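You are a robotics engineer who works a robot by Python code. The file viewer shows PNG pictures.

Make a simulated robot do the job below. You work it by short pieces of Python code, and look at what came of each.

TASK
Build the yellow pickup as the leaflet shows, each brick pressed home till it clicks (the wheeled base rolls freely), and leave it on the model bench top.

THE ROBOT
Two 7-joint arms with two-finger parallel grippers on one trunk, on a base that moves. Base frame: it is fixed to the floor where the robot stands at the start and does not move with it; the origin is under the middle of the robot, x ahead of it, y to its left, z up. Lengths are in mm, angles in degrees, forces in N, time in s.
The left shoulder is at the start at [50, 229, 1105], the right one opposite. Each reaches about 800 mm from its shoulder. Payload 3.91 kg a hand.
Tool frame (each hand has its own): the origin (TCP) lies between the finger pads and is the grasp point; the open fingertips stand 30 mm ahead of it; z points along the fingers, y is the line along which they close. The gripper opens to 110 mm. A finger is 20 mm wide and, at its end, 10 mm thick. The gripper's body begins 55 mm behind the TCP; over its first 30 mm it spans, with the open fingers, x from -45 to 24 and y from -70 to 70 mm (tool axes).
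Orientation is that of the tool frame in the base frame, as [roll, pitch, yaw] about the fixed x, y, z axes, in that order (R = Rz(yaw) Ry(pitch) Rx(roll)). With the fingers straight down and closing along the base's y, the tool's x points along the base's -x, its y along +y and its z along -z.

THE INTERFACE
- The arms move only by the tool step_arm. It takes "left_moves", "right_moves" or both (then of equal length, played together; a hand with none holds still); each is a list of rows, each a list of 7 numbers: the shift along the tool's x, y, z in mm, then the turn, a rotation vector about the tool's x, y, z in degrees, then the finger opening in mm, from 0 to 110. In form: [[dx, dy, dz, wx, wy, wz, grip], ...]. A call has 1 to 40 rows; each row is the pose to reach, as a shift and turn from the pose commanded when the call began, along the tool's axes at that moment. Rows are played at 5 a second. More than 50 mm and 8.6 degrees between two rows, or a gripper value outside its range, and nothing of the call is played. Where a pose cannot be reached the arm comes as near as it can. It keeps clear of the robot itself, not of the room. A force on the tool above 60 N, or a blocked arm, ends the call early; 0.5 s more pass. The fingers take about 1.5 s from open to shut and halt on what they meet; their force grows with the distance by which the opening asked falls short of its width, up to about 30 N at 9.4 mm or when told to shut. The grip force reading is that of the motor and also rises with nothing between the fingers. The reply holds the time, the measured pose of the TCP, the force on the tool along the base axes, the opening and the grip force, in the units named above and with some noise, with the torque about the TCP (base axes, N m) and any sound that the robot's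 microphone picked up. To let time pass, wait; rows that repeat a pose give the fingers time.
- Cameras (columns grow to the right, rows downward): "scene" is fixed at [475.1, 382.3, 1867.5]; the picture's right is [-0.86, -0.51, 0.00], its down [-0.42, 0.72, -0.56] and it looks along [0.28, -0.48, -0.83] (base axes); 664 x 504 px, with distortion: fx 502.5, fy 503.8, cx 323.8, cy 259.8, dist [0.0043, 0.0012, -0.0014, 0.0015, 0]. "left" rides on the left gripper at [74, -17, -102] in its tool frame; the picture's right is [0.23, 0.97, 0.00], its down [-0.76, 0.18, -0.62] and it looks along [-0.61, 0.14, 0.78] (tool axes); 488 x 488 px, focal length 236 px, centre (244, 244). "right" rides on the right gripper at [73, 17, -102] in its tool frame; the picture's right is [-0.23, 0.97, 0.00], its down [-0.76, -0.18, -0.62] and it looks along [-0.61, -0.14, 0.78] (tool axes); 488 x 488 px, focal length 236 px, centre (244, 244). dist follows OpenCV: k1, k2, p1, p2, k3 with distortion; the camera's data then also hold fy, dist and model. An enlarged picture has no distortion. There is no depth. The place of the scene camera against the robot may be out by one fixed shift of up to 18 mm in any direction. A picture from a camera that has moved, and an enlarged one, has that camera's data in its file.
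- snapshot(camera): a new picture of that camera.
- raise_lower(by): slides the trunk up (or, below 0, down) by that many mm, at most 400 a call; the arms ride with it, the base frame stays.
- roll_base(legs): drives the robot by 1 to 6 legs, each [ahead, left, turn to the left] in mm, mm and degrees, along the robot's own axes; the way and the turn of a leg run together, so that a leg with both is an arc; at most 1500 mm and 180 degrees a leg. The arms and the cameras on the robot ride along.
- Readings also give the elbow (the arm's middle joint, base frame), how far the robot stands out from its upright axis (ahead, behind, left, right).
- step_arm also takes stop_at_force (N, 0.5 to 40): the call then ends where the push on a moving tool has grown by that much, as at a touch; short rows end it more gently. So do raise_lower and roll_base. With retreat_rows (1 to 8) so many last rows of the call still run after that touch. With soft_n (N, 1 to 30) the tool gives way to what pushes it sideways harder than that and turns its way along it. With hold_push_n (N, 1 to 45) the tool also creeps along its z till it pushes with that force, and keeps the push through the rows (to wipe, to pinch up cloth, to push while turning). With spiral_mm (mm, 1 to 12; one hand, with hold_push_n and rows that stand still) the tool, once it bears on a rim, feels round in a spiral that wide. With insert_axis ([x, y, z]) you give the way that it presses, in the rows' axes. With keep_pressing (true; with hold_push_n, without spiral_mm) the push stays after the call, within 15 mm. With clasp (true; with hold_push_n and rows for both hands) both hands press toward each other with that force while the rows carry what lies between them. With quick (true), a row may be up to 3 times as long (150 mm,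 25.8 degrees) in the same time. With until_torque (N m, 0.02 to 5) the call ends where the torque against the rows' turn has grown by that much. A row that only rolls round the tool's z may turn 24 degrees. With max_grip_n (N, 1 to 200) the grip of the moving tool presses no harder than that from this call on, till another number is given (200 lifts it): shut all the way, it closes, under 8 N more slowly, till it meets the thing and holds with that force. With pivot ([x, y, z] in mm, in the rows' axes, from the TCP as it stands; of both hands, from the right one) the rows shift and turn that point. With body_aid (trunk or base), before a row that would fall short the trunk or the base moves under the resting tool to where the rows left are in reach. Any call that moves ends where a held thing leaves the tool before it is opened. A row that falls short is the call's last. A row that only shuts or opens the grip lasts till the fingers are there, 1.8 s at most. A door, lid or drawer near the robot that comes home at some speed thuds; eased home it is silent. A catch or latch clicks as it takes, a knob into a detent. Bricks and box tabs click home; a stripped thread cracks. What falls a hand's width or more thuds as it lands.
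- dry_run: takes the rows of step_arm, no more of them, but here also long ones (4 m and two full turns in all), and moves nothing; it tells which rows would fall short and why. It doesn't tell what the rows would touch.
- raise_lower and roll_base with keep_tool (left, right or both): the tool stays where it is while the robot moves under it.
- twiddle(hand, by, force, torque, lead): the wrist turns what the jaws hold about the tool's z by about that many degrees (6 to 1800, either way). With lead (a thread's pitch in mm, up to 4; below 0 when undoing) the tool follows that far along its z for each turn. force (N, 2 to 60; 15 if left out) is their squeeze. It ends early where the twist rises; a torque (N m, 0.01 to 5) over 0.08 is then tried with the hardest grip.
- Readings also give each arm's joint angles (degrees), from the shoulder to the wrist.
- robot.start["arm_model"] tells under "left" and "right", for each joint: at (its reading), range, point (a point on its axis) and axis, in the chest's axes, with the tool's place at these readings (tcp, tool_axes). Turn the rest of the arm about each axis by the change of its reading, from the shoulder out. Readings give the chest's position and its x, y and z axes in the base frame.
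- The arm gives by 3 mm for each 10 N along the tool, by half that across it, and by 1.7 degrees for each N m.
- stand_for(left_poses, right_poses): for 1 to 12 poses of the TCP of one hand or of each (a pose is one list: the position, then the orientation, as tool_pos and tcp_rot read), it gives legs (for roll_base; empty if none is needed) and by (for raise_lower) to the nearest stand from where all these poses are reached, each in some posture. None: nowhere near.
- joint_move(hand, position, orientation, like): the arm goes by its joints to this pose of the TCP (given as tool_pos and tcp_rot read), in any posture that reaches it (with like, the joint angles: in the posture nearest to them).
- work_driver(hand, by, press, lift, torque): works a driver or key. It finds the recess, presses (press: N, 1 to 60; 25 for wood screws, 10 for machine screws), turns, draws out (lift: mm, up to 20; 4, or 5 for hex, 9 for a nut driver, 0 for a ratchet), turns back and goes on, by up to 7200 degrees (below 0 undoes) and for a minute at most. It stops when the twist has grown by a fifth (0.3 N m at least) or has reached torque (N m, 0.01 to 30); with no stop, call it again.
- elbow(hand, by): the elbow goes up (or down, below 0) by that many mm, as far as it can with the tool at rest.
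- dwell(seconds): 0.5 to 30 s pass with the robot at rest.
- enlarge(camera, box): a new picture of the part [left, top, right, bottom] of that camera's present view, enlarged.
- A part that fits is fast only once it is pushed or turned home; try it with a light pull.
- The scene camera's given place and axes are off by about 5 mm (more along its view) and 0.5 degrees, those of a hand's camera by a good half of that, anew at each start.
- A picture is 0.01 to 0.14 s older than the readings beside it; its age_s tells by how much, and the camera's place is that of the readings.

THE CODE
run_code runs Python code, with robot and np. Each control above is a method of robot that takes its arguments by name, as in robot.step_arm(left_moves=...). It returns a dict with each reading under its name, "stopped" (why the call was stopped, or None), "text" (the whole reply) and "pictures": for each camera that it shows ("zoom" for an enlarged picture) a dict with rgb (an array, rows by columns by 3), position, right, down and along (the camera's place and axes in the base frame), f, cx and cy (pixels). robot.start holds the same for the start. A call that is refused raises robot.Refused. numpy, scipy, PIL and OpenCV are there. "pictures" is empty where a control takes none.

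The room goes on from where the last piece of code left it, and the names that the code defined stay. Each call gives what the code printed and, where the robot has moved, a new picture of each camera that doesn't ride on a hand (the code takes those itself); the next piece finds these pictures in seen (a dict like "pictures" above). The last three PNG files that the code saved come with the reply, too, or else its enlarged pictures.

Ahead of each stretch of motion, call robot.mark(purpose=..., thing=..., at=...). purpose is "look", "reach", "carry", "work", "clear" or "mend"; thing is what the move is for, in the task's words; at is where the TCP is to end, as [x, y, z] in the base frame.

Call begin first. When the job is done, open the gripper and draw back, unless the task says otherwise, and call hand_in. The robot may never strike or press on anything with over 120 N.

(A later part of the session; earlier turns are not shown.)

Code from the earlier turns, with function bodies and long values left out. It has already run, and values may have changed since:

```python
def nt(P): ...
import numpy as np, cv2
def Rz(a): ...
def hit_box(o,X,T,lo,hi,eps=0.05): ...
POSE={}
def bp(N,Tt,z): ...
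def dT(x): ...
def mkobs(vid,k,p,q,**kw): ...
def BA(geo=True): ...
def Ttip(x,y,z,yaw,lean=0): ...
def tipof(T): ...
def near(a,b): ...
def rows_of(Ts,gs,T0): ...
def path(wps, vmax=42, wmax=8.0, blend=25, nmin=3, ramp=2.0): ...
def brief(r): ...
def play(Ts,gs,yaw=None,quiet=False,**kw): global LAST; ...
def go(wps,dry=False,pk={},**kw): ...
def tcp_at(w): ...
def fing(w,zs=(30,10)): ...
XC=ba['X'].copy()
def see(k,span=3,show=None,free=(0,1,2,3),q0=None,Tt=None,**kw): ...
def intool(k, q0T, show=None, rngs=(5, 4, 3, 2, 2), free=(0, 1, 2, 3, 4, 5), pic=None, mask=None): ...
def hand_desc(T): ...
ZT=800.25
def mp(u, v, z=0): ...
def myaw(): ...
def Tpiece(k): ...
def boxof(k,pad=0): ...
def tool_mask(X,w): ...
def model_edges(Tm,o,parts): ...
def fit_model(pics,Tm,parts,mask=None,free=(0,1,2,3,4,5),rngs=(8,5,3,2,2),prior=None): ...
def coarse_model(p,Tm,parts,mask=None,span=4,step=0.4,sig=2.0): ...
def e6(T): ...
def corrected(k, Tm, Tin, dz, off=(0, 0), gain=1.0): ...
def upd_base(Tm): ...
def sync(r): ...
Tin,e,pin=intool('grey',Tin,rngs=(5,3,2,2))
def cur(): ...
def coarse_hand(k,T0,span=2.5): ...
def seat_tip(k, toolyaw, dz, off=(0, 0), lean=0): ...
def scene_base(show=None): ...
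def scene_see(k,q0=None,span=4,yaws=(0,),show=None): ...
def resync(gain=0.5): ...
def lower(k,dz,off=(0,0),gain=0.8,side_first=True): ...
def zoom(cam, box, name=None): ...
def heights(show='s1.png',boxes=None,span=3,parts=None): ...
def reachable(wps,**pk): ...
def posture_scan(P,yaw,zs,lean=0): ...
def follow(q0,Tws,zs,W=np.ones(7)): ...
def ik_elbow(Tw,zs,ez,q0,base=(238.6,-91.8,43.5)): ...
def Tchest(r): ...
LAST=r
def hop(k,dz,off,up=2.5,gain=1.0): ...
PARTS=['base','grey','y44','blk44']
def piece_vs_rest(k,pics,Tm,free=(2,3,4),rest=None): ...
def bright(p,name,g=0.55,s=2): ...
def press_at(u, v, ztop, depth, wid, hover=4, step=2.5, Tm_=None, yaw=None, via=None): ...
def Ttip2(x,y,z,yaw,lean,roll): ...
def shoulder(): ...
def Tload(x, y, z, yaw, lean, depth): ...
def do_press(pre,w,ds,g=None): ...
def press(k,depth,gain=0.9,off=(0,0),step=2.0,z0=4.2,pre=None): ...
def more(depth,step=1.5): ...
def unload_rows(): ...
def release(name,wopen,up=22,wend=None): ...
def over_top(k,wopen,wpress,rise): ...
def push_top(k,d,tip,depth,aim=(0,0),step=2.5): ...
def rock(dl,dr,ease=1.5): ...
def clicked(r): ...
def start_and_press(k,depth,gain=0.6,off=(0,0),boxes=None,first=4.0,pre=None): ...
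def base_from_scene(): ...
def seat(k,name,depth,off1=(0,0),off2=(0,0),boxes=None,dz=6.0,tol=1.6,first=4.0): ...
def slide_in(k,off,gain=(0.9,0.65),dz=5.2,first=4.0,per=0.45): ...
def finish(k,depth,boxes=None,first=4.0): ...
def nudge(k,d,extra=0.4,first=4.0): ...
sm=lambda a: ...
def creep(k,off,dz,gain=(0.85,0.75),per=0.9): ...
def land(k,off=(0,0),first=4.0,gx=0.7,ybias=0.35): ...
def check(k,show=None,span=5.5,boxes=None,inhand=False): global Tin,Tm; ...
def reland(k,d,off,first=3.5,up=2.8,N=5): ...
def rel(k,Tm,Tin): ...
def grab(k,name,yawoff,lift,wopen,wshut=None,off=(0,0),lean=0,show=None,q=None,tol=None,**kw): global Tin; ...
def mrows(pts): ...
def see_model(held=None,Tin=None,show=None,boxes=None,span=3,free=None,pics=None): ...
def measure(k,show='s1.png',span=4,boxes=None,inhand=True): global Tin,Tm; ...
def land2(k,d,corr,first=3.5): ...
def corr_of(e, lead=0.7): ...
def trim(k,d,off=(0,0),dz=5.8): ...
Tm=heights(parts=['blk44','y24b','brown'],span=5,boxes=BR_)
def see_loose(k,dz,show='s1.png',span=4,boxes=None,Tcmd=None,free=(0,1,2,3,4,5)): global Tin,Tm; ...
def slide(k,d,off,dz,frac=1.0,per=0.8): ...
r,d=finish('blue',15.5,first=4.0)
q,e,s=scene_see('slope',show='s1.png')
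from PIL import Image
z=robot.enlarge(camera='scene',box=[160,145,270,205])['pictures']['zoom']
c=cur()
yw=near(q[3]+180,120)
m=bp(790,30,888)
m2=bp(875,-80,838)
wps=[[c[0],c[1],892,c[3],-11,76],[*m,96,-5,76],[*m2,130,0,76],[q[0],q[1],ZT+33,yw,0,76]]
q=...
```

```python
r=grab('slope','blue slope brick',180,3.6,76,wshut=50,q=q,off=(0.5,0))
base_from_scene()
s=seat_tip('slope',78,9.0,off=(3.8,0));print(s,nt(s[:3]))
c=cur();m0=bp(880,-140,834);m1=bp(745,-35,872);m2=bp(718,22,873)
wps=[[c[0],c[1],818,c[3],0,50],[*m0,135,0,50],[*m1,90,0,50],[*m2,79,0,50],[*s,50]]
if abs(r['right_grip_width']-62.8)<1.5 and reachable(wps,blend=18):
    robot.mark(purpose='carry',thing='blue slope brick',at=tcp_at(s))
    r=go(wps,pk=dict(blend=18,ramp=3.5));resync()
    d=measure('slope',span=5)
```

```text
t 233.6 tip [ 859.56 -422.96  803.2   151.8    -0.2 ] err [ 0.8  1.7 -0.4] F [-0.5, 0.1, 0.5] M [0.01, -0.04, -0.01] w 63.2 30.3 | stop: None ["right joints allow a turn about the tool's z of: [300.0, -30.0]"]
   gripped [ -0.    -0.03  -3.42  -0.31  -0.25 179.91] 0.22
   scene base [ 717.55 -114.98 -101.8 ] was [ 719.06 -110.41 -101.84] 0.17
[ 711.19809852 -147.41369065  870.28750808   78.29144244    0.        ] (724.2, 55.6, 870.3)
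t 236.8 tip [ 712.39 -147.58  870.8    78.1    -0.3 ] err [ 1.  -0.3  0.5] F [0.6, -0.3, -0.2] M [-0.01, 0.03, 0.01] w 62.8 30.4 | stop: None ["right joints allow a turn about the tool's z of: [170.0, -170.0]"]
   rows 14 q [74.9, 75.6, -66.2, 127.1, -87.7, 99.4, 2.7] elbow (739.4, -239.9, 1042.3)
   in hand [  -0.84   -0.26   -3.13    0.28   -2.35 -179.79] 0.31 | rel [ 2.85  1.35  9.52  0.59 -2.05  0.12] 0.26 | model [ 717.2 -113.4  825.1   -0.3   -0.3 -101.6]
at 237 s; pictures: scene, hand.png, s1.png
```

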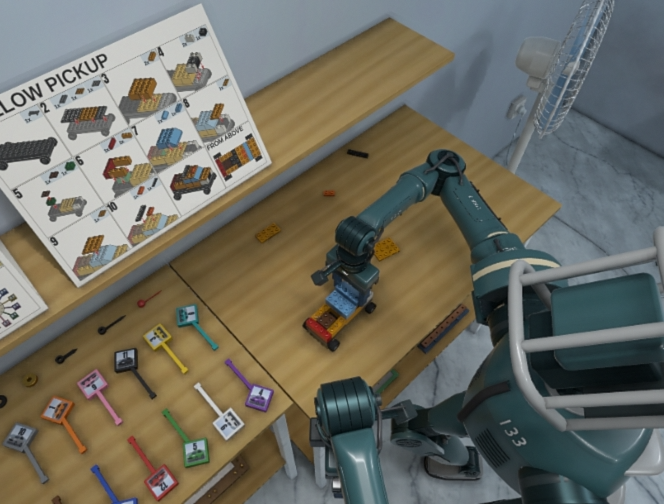

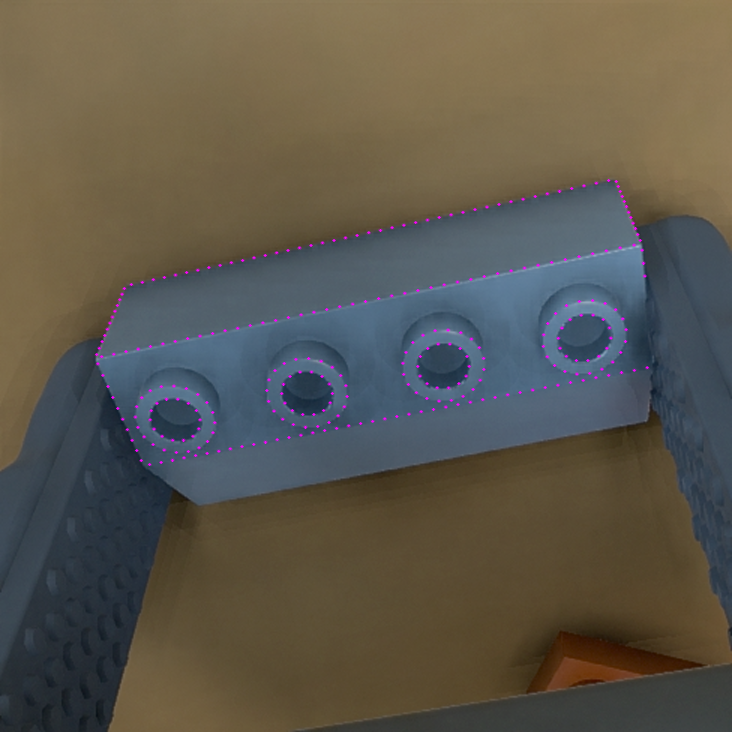

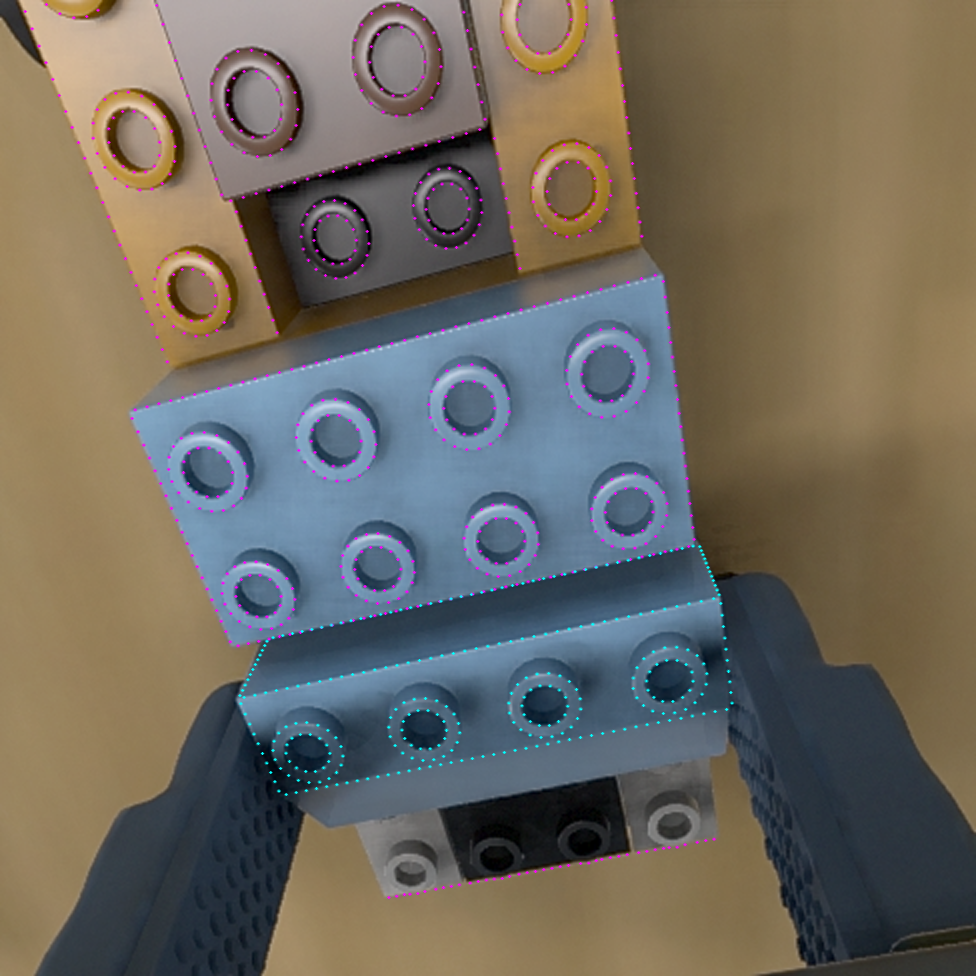

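```python
def refit(k,free=(0,1,2,3,4,5),grow=0.6,rngs=(3,2,2,2)):
    global Tin
    def mask(X):
        m=tool_mask(X,LAST['right_grip_width']+2)
        for j in PARTS: m&=~hit_box(XC[:3,3],X,Tm@Tpiece(j),*boxof(j,grow))
        return m
    Tin,e0,pic=intool(k,Tin,rngs=rngs,mask=mask,free=free,show='hand.png')
    d=e6(rel(k,Tm,Tin));print('   refit',hand_desc(Tin),round(e0,2),'rel',d.round(2));return d
d=refit('slope',grow=1.5)
```

```text
refit [  -0.22   -0.16   -3.21    0.09   -0.96 -179.85] 0.21 rel [ 2.73  1.33  9.47  0.39 -0.66  0.05]
at 237 s; pictures: hand.png
```

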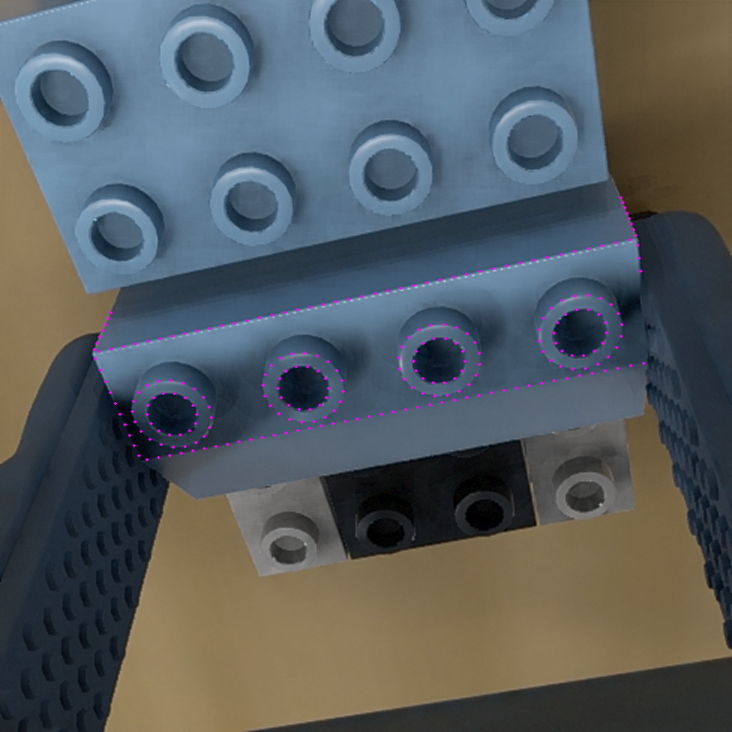

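```python
robot.mark(purpose='work',thing='blue slope brick',at=tcp_at(seat_tip('slope',78,0)))
r=slide('slope',d,(-0.1,0.6),5.9,per=0.7)
d=measure('slope',span=3,inhand=False)
if max(abs(d[0]),abs(d[1]))<0.5:
    r=land2('slope',d,(-0.1,0),first=4.0);r,d=finish('slope',15.5,first=4.0,boxes=[[125,45,355,275],[165,115,325,275]])
```

```text
t 237.8 tip [ 712.09 -145.08  867.     78.1    -0.3 ] err [ 0.3 -0.6  0. ] F [-0.5, 0.1, -1.2] M [-0.01, -0.01, -0.02] w 62.8 29.9 | stop: None ["right joints allow a turn about the tool's z of: [170.0, -170.0]"]
   in hand [  -0.22   -0.16   -3.21    0.09   -0.96 -179.85] 0 | rel [ 0.81 -0.07  6.61  0.39 -0.66  0.03] 0.26 | model [ 718.  -112.7  824.4   -0.3   -0.3 -101.6]
at 238 s; pictures: scene, s1.png
```

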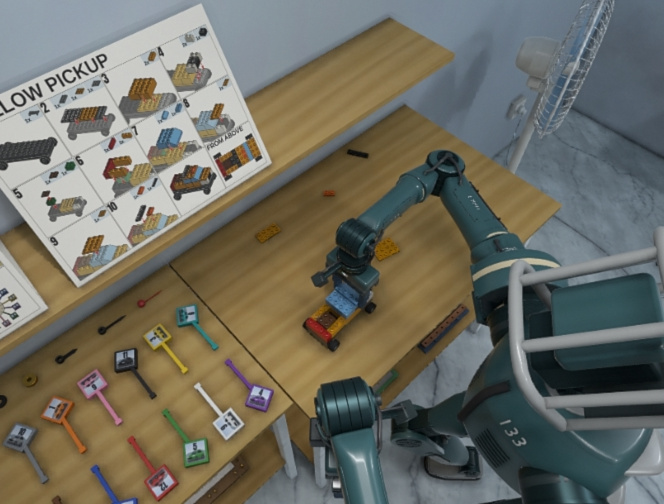

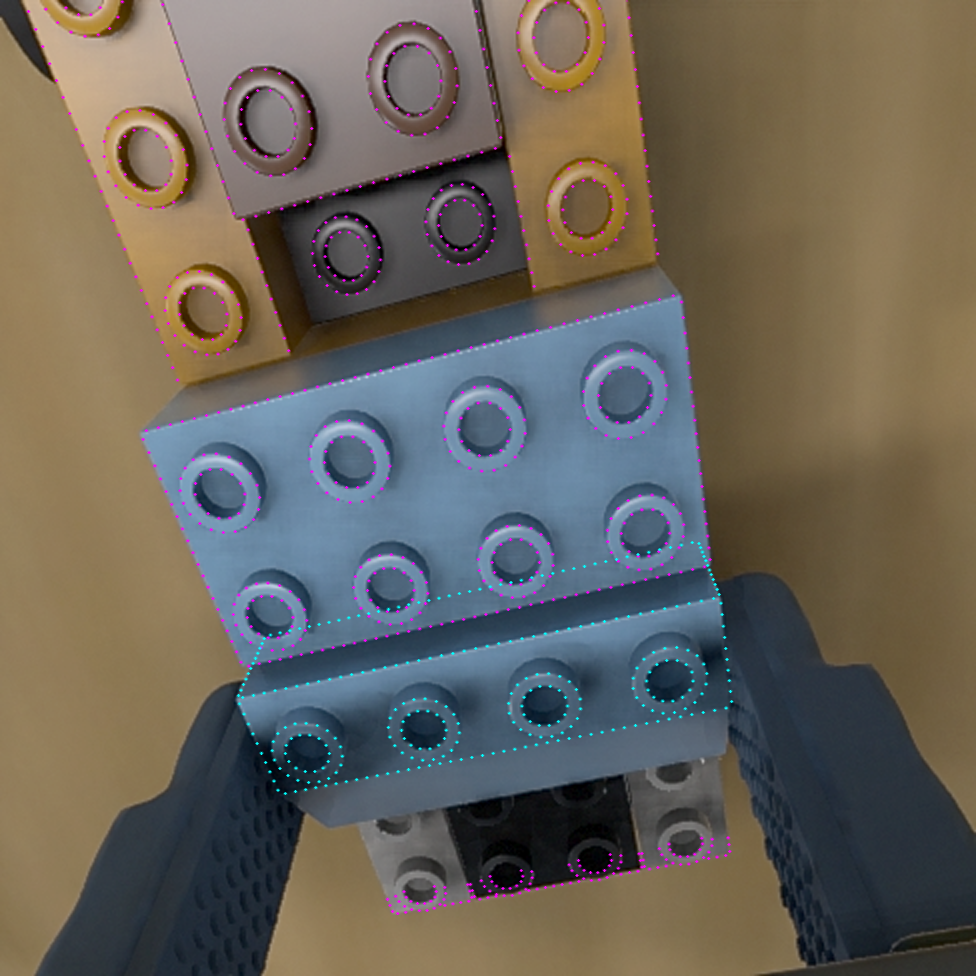

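```python
def land3(k,d,corr,first=4.0):
    c=cur();s=Rz(myaw()-180)[:2,:2]@np.array(corr,float);w=np.r_[c[:2]+s,c[2]-(d[2]-4.2),c[3]-0.6*d[5],c[4]]
    h=c[2]-(w[2]+0.5);P=[]
    for a,b in ((0.55,0.2),(1,0.5),(1,1)):
        x=c+(w-c)*a;x[2]=c[2]-h*b;P.append(Ttip(*x))
    return do_press(P,w,[0.6,2.0,first])
BM=[[125,45,355,275],[165,115,325,275]]
r=land3('slope',d,(-1.1,0),first=4.0);r,d=finish('slope',15.5,first=4.0,boxes=BM)
```

```text
t 239.3 tip [ 712.46 -142.66  864.1    78.1    -0.1 ] err [0.5 0.8 3.5] F [-0.9, 0.0, 8.4] M [0.0, -0.06, 0.04] w 62.8 30.0 | stop: None ["right joints allow a turn about the tool's z of: [170.0, -170.0]"]
   rel [-0.19  0.18  3.45  0.19 -0.86  0.14] 0.25
t 240.7 tip [ 711.72 -143.7   860.9    78.1    -0.2 ] err [-0.5 -0.4 11.8] F [-1.8, -0.2, 25.0] M [-0.1, -0.17, 0.05] w 62.8 30.5 | stop: None ["right joints allow a turn about the tool's z of: [170.0, -170.0]", 'heard: click']
   rel [-0.17  0.19  0.27  0.09 -0.76  0.13] 0.26
at 241 s; pictures: scene, s1.png
```

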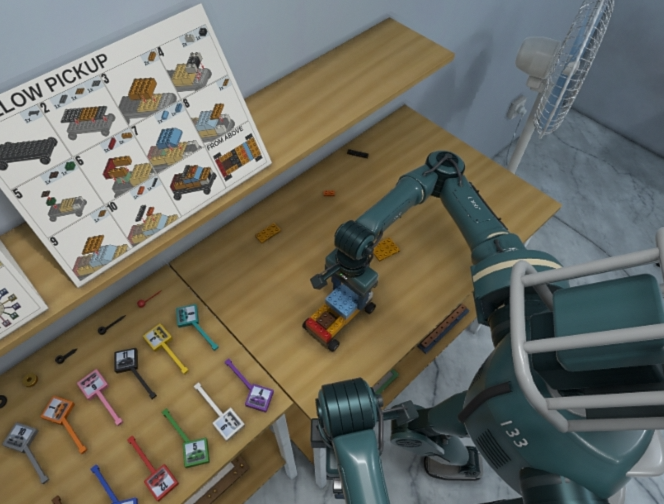

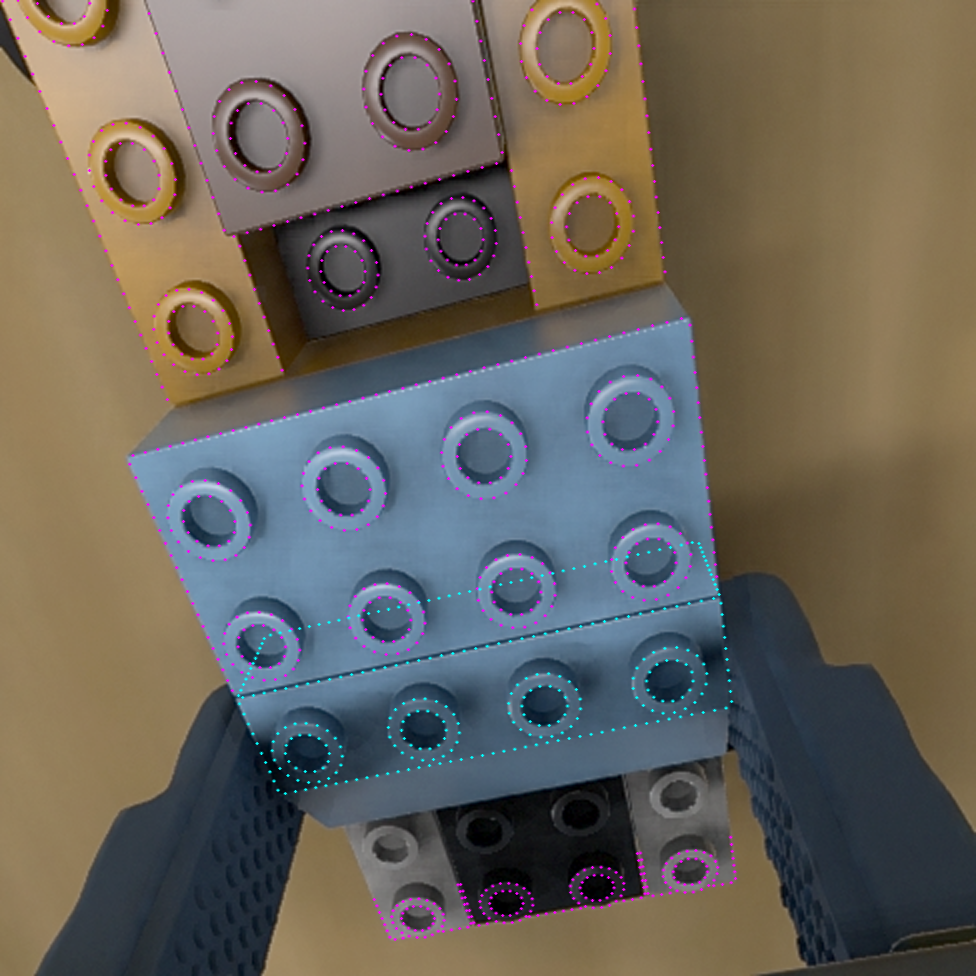

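```python
PARTS.append('slope')
q,e,s=scene_see('y24p');print(q,s)
c=cur();yw=near(q[3]+360,140);m=bp(790,56,887);m2=bp(880,54,838)
wps=[[c[0],c[1],890,c[3],0,76],[*m,92,0,76],[*m2,118,0,76],[q[0],q[1],ZT+26,yw,0,76]]
if reachable(wps+[[q[0],q[1],ZT+1,yw,0,76]],blend=18):
    release('blue slope brick',72,up=22,wend=76)
    c=cur();wps[0][:2]=c[:2]
    robot.mark(purpose='reach',thing='yellow 2x4 plate',at=tcp_at([q[0],q[1],ZT+1,yw,0]))
    r=go(wps,pk=dict(blend=18));resync()
    q,p=see('y24p',show='s1.png',span=5)
```

```text
[1004.32636241 -236.84170907  800.25       -199.24304924] 7.206055477654579
t 242.4 tip [ 712.36 -142.46  881.     78.1    -0.1 ] err [0.5 1.1 0.3] F [1.0, -0.1, -0.4] M [-0.04, 0.01, -0.01] w 75.7 0.0 | stop: None ["right joints allow a turn about the tool's z of: [160.0, -170.0]"]
t 245.3 tip [1002.83 -237.63  827.6   160.8    -0.1 ] err [-1.4 -0.8  1.4] F [1.1, -0.4, 0.4] M [0.03, 0.01, -0.01] w 75.7 0.0 | stop: None ["right joints allow a turn about the tool's z of: [310.0, -30.0]"]
   rows 13 q [82.2, 49.6, -72.1, 39.4, -102.5, 93.7, -142.4] elbow (770.7, -100.4, 1032.6)
  see y24p [1004.75 -234.52  799.46 -199.33] moved [ 0.42  2.3  -0.78 -0.09] e 0.22
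at 245 s; pictures: scene, s1.png
```

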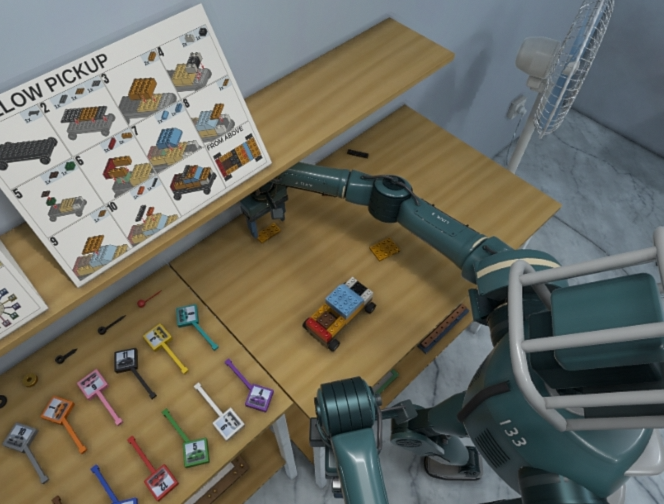

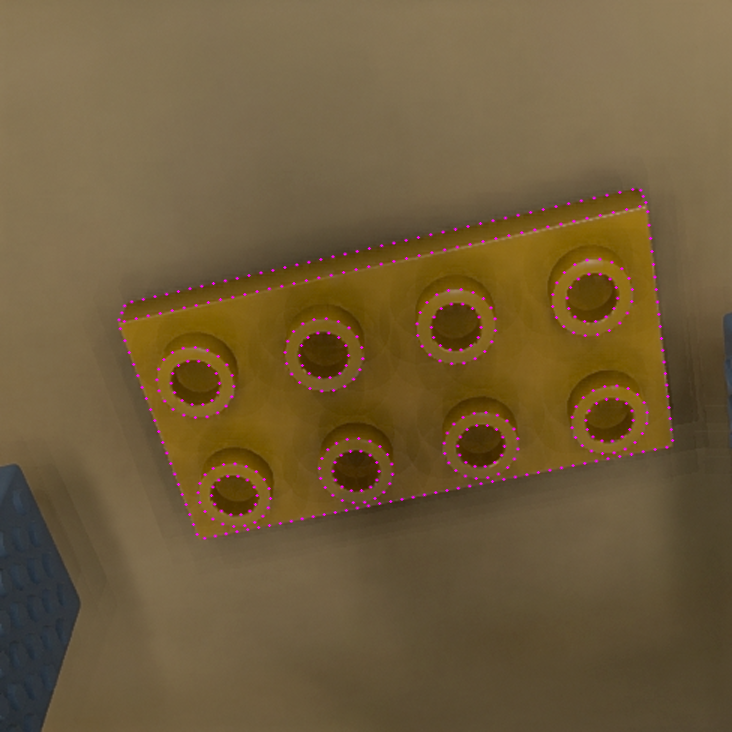

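```python
r=grab('y24p','yellow 2x4 plate',0,1.1,76,wshut=50,q=q,tol=(-1.1,0.5))
base_from_scene()
s=seat_tip('y24p',78,9.0,off=(3.0,0));print(s,nt(s[:3]))
```

```text
t 246.5 tip [1004.22 -236.08  801.2   160.6    -0.1 ] err [-0.5 -1.5  0.6] F [-0.1, 0.2, -0.4] M [0.02, -0.02, -0.01] w 75.7 0.1 | stop: None ["right joints allow a turn about the tool's z of: [310.0, -30.0]"]
  see y24p [1003.93 -234.78  799.8  -199.26] moved [-0.82 -0.26  0.34  0.06] e 0.2
   tips over underside 0.76
t 247.3 tip [1004.22 -235.98  801.1   160.6    -0.1 ] err [-0.5 -1.4  0.5] F [-0.5, 0.1, -0.1] M [-0.02, -0.02, -0.02] w 62.8 30.1 | stop: None ["right joints allow a turn about the tool's z of: [310.0, -30.0]"]
   gripped [ 0.55 -0.08 -0.72 -0.19  0.42  0.09] 0.21
   scene base [ 717.91 -115.09 -101.75] was [ 718.23 -112.48 -101.89] 0.18
[ 705.07625994 -178.6093977   867.59588785   78.16639853    0.        ] (727.0, 23.9, 867.6)
at 247 s; pictures: scene, hand.png
```

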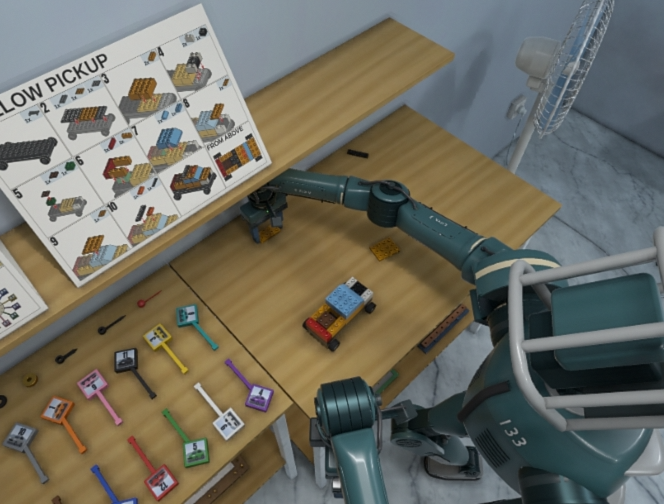

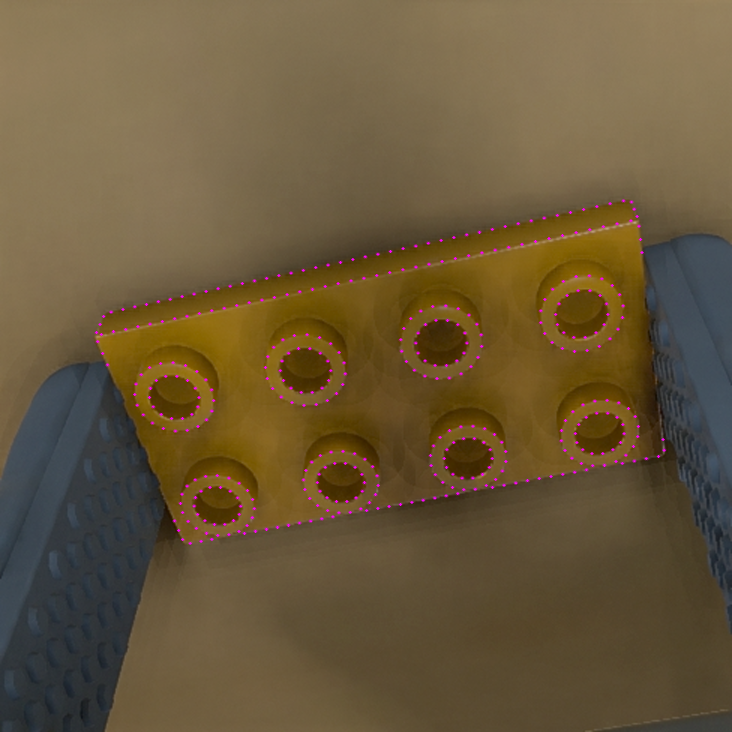

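```python
s=seat_tip('y24p',78,8.6,off=(1.0,0))
c=cur();m0=bp(885,20,834);m1=bp(790,-8,873);m2=bp(730,-2,873)
wps=[[c[0],c[1],815,c[3],0,50],[*m0,122,0,50],[*m1,92,0,50],[*m2,79,0,50],[*s,50]]
if reachable(wps,blend=16):
    robot.mark(purpose='carry',thing='yellow 2x4 plate',at=tcp_at(s))
    r=go(wps,pk=dict(blend=16,ramp=3.5));resync()
    d=measure('y24p',span=5,inhand=False);d=refit('y24p',grow=1.5)
```

```text
t 250.6 tip [ 705.58 -178.21  864.     78.     -0.3 ] err [ 0.2 -1.7 -3.2] F [-0.2, 0.2, 0.4] M [0.04, 0.02, -0.01] w 62.8 29.9 | stop: None ["right joints allow a turn about the tool's z of: [170.0, -170.0]"]
   rows 15 q [70.6, 83.2, -63.6, 129.9, -86.9, 96.7, -1.9] elbow (720.2, -269.8, 1045.4)
   in hand [ 0.55 -0.08 -0.72 -0.19  0.42  0.09] 0 | rel [ 2.54  0.21  5.63 -0.11 -0.12 -0.04] 0.23 | model [ 719.3 -112.   826.3    0.3   -0.3 -101.7]
   refit [ 0.62 -0.03 -0.77 -0.09  0.05  0.07] 0.24 rel [ 2.52  0.18  5.59 -0.21  0.25 -0.05]
at 251 s; pictures: scene, s1.png, hand.png
```

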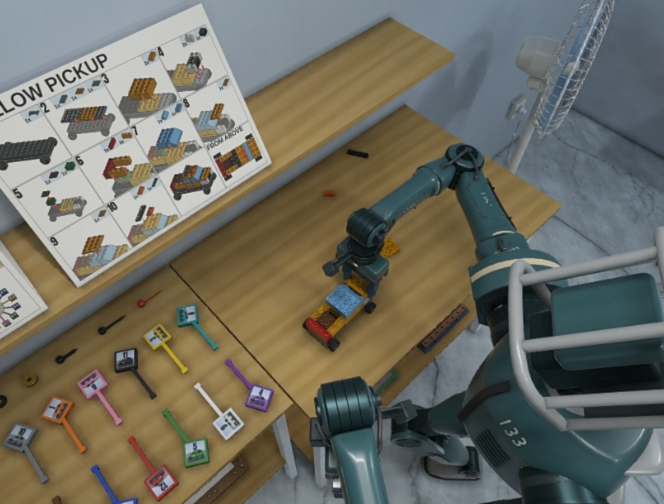

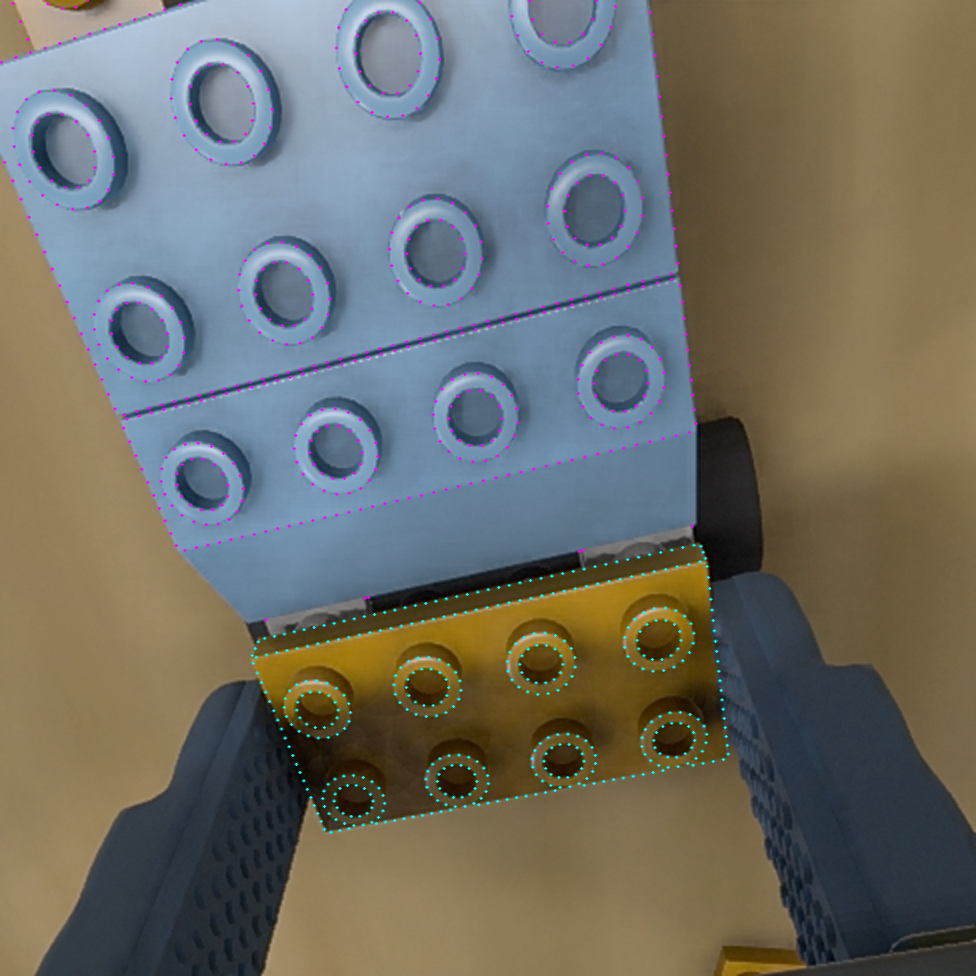

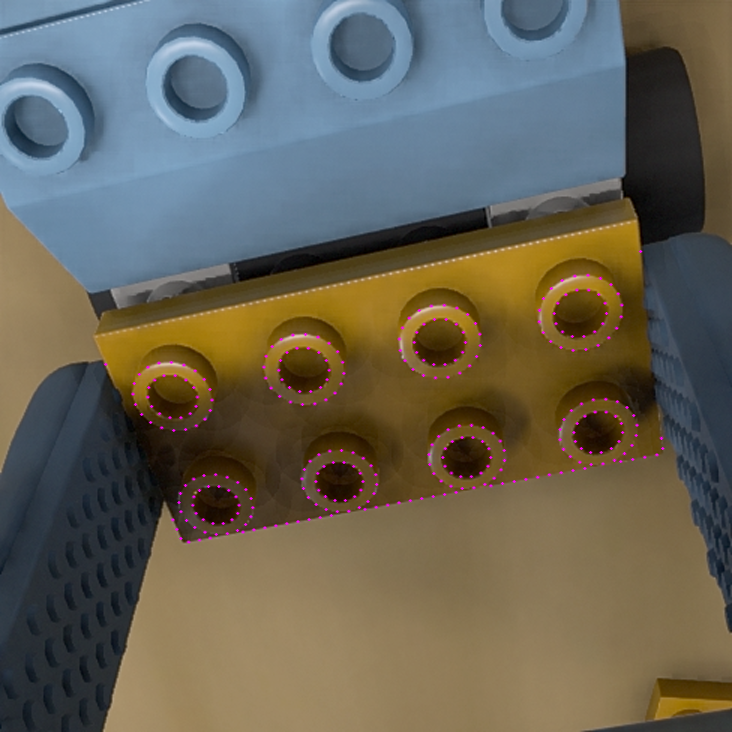

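```python
robot.mark(purpose='work',thing='yellow 2x4 plate',at=tcp_at(seat_tip('y24p',78,0)))
r=slide('y24p',d,(0.1,d[1]-0.05),5.5,per=0.7)
d=measure('y24p',span=3,inhand=False)
if max(abs(d[0]),abs(d[1]))<0.5:
    r=land2('y24p',d,(-0.1,0),first=4.0);r,d=finish('y24p',15.5,first=4.0,boxes=BM)
```

```text
t 251.5 tip [ 706.83 -176.15  865.3    78.2    -0.3 ] err [ 0.8 -1.2 -0.2] F [0.6, 0.9, -0.1] M [0.0, 0.04, -0.03] w 62.8 29.9 | stop: None ["right joints allow a turn about the tool's z of: [170.0, -170.0]"]
   in hand [ 0.62 -0.03 -0.77 -0.09  0.05  0.07] 0 | rel [-0.1   0.59  7.57  0.09  0.25  0.02] 0.24 | model [ 718.6 -112.1  824.2   -0.    -0.3 -101.8]
at 252 s; pictures: scene, s1.png
```

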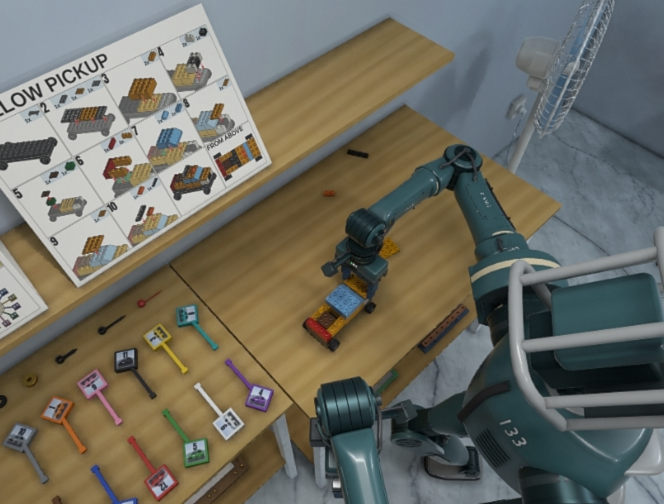

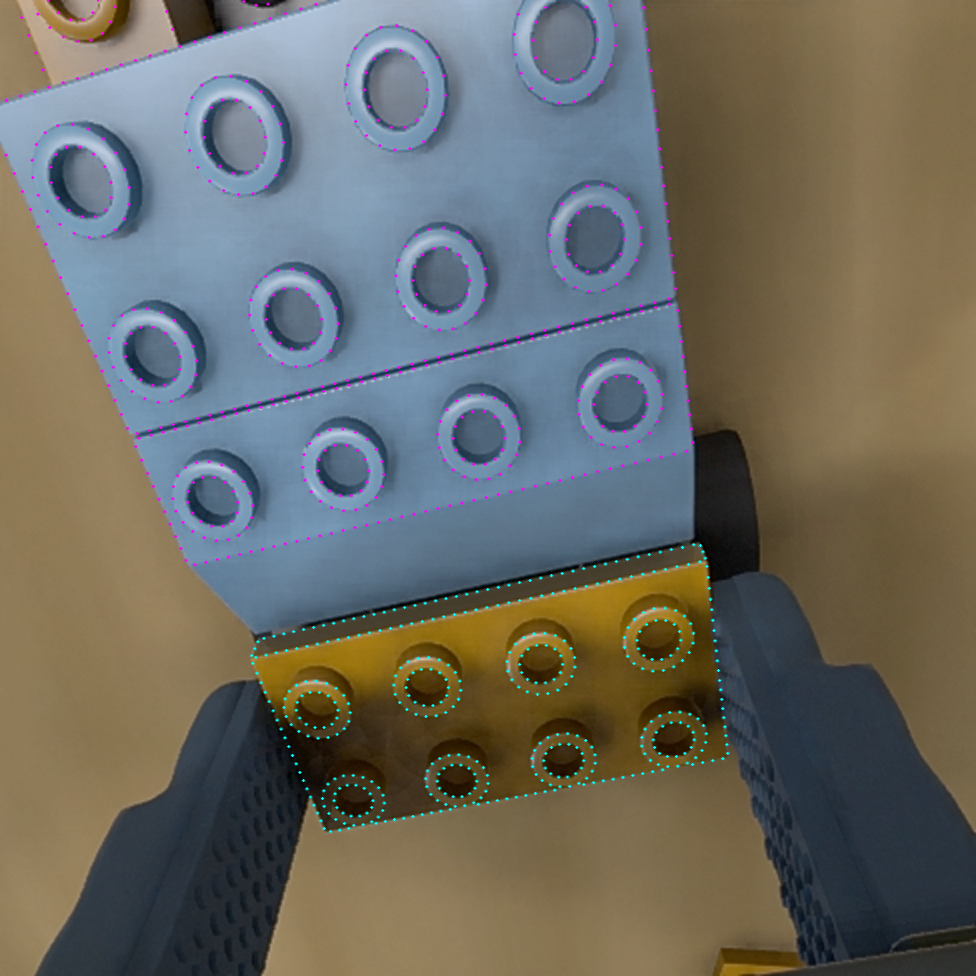

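```python
r=play(mrows([(-0.05,-0.05,-0.7),(-0.1,-0.1,-1.2)]),[50,50])
d=measure('y24p',span=3,inhand=False)
if max(abs(d[0]),abs(d[1]))<0.5:
    r=land2('y24p',d,(-0.1,0),first=4.0);r,d=finish('y24p',15.5,first=4.0,boxes=BM)
```

```text
t 252.0 tip [ 706.98 -175.04  865.8    78.2    -0.3 ] err [ 1.  -0.2  1.5] F [0.2, 0.1, 0.3] M [-0.01, 0.02, 0.01] w 62.8 29.7 | stop: None ["right joints allow a turn about the tool's z of: [170.0, -170.0]"]
   in hand [ 0.62 -0.03 -0.77 -0.09  0.05  0.07] 0 | rel [-0.19  1.23  6.61 -0.01  0.25  0.08] 0.24 | model [ 718.  -112.   824.     0.1   -0.3 -101.8]
at 252 s; pictures: scene, s1.png
```

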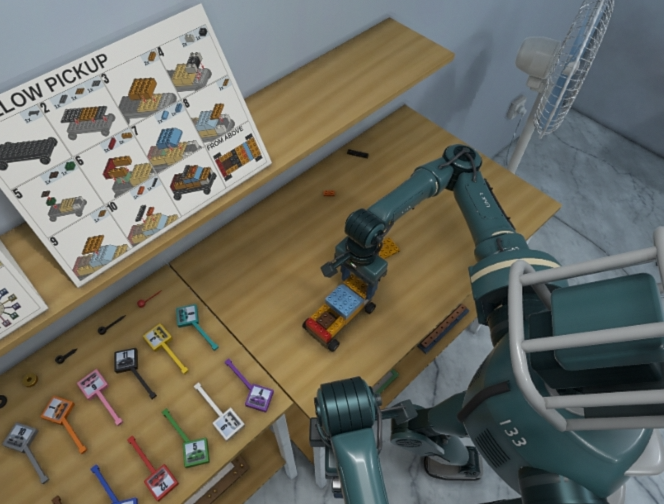

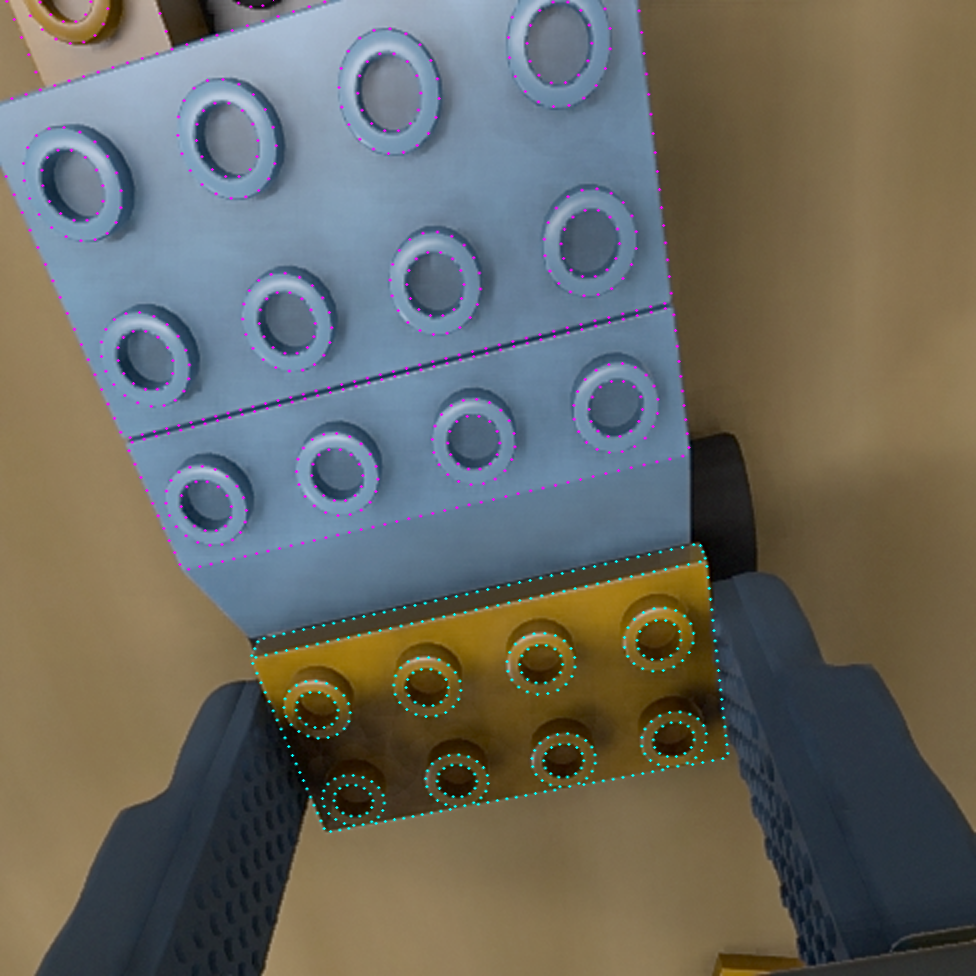

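```python
r=land3('y24p',d,(0.05,-0.75),first=4.0);r,d=finish('y24p',15.5,first=4.0,boxes=BM)
```

```text
t 253.8 tip [ 706.15 -175.42  862.1    78.1    -0.4 ] err [ 0.7 -0.7  4.2] F [1.5, -0.8, 7.4] M [0.0, -0.09, 0.01] w 62.8 30.5 | stop: None ["right joints allow a turn about the tool's z of: [170.0, -170.0]"]
   rel [ 0.03 -0.07  3.14  0.29  0.34  0.01] 0.25
t 255.3 tip [ 707.07 -173.99  858.5    78.1    -0.2 ] err [ 1.5  0.7 12.1] F [-2.6, 0.8, 27.7] M [-0.03, 0.18, 0.0] w 62.8 30.1 | stop: None ["right joints allow a turn about the tool's z of: [170.0, -170.0]", 'heard: click']
   rel [ 0.04 -0.   -0.11 -0.01  0.15  0.03] 0.22
at 256 s; pictures: scene, s1.png
```

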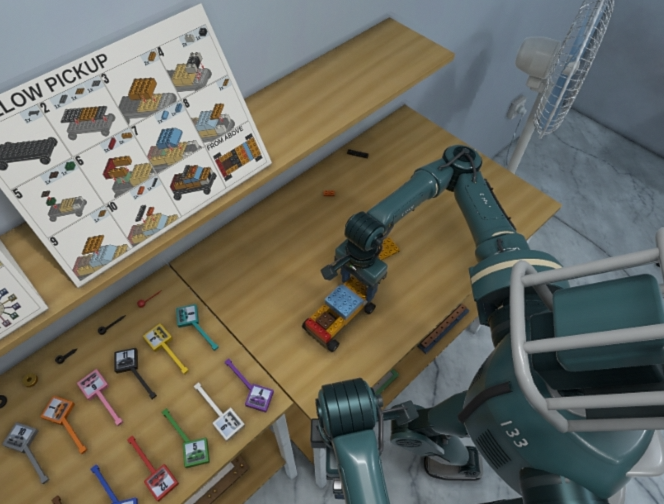

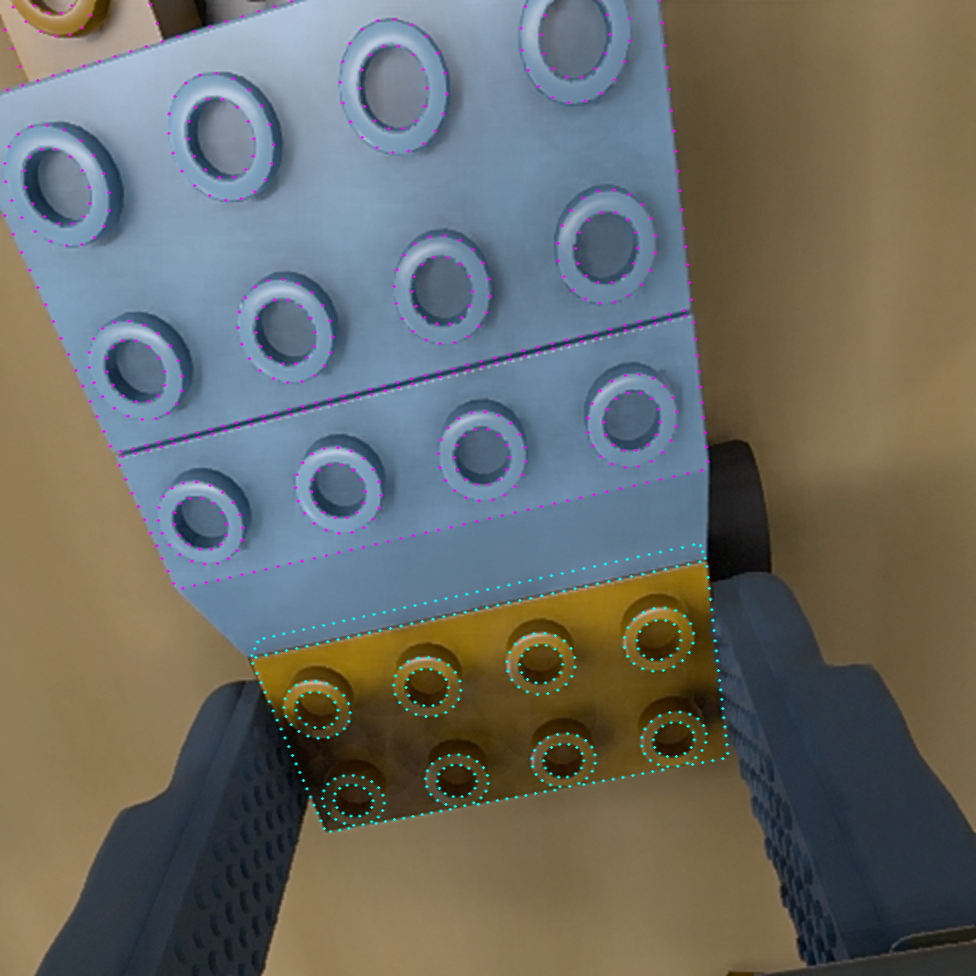

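```python
PARTS.append('y24p')
c=cur();q=POSE['y34'];yw=near(q[3]+360,140);m=bp(745,-35,868)
wps=[[c[0],c[1],874,c[3],0,76],[*m,100,0,76],[q[0],q[1],ZT+26,yw,0,76]]
if reachable(wps+[[q[0],q[1],ZT+1,yw,0,76]],blend=14):
    release('yellow 2x4 plate',72,up=14,wend=76)
    c=cur();wps=wps[1:];wps[0][2]=873
    robot.mark(purpose='reach',thing='yellow 3x4 plate',at=tcp_at([q[0],q[1],ZT+1,yw,0]))
    r=go(wps,pk=dict(blend=18));resync()
    q,p=see('y34',show='s1.png',span=5)
```

```text
t 257.3 tip [ 705.37 -175.69  874.1    78.1    -0.2 ] err [ 0.2 -0.9  3. ] F [0.0, -0.1, 0.0] M [-0.02, 0.0, -0.04] w 75.7 0.1 | stop: None ["right joints allow a turn about the tool's z of: [170.0, -170.0]"]
t 260.2 tip [ 715.68 -346.06  823.9   150.9    -0.  ] err [-0.2  0.9 -2.4] F [-0.1, 0.1, 0.2] M [-0.01, 0.02, 0.0] w 75.7 0.2 | stop: None ["right joints allow a turn about the tool's z of: [280.0, -60.0]"]
   rows 12 q [71.0, 112.6, -78.5, 123.7, -87.3, 80.8, -109.5] elbow (607.8, -372.4, 1093.5)
  see y34 [ 715.85 -345.71  800.8  -209.25] moved [ 0.02  1.35  0.57 -0.03] e 0.22
at 260 s; pictures: scene, s1.png
```

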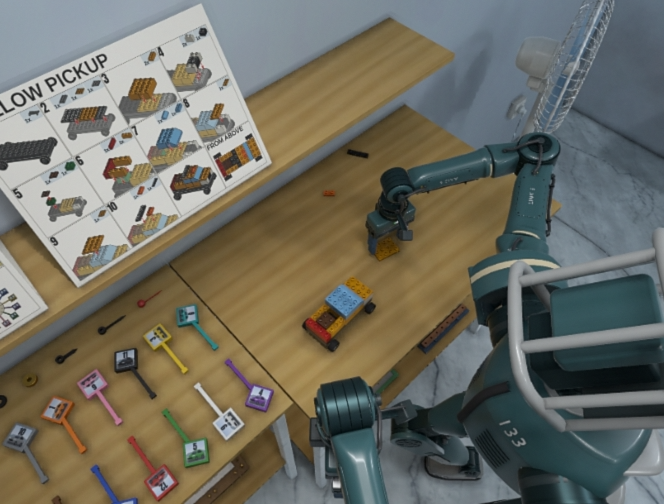

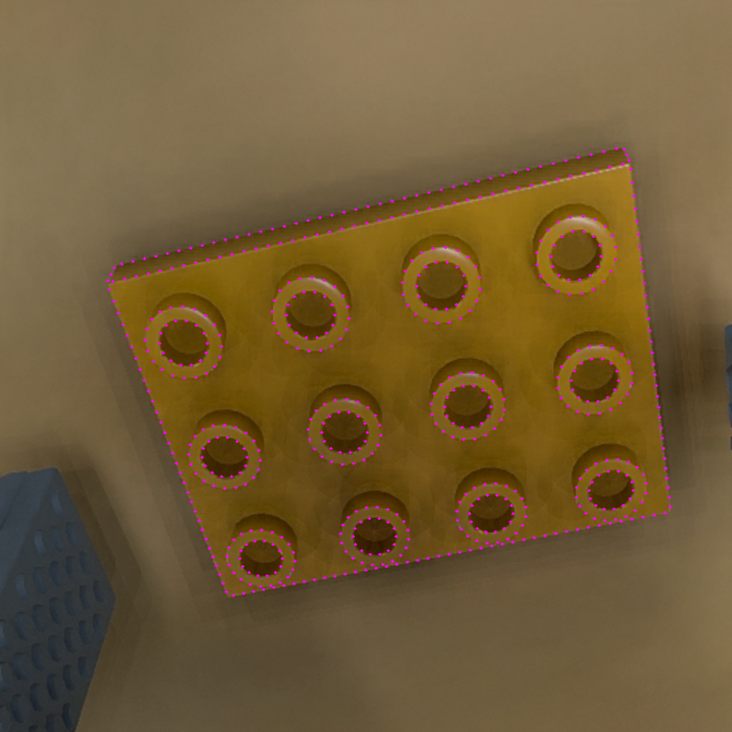

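```python
r=grab('y34','yellow 3x4 plate',0,1.0,76,wshut=50,q=q,tol=(-1.0,0.5))
base_from_scene()
s=seat_tip('y34',78,9.0,off=(0.8,0));print(s,nt(s[:3]))
c=cur();m1=bp(748,-50,885);m2=bp(726,35,894)
wps=[[c[0],c[1],825,c[3],0,50],[*m1,110,0,50],[*m2,82,0,50],[*s,50]]
if abs(r['right_grip_width']-62.8)<1.5 and reachable(wps,blend=18):
    robot.mark(purpose='carry',thing='yellow 3x4 plate',at=tcp_at(s))
    r=go(wps,pk=dict(blend=18,ramp=3.5));resync()
    d=measure('y34',span=5)
```

```text
t 261.4 tip [ 716.15 -345.21  801.9   150.8    -0.  ] err [0.3 0.4 0.1] F [0.5, 0.1, -0.7] M [0.03, 0.01, 0.0] w 75.7 0.1 | stop: None ["right joints allow a turn about the tool's z of: [280.0, -60.0]"]
  see y34 [ 716.34 -345.63  799.27 -209.21] moved [ 0.49  0.08 -1.53  0.04] e 0.21
   tips over underside 2.53
t 262.4 tip [ 715.35 -344.71  800.5   150.8    -0.  ] err [-0.5  0.9  0.2] F [0.2, -0.2, 1.6] M [0.0, 0.01, -0.04] w 62.5 30.2 | stop: None ["right joints allow a turn about the tool's z of: [280.0, -60.0]"]
   gripped [-0.57 -0.01 -1.    0.26  0.28 -0.06] 0.23
   scene base [ 718.11 -113.88 -101.79] was [ 720.39 -110.73 -101.86] 0.17
[ 717.41328331 -119.33143514  887.0763451    78.26706051    0.        ] (722.4, 84.3, 887.1)
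t 265.9 tip [ 717.78 -119.63  888.8    78.     -0.2 ] err [ 0.2 -0.4  1.7] F [-0.8, -0.8, 0.6] M [-0.01, 0.01, -0.01] w 62.5 29.8 | stop: None ["right joints allow a turn about the tool's z of: [160.0, -170.0]"]
   rows 14 q [75.8, 68.6, -62.9, 123.9, -86.8, 104.2, 6.2] elbow (752.8, -204.3, 1034.8)
   in hand [-0.53 -0.01 -1.    0.08  0.12 -0.01] 0.25 | rel [ 0.92 -0.25 11.2   0.22  0.08 -0.13] 0.25 | model [ 719.1 -111.5  823.9   -0.3   -0.2 -101.6]
at 266 s; pictures: scene, hand.png, s1.png
```

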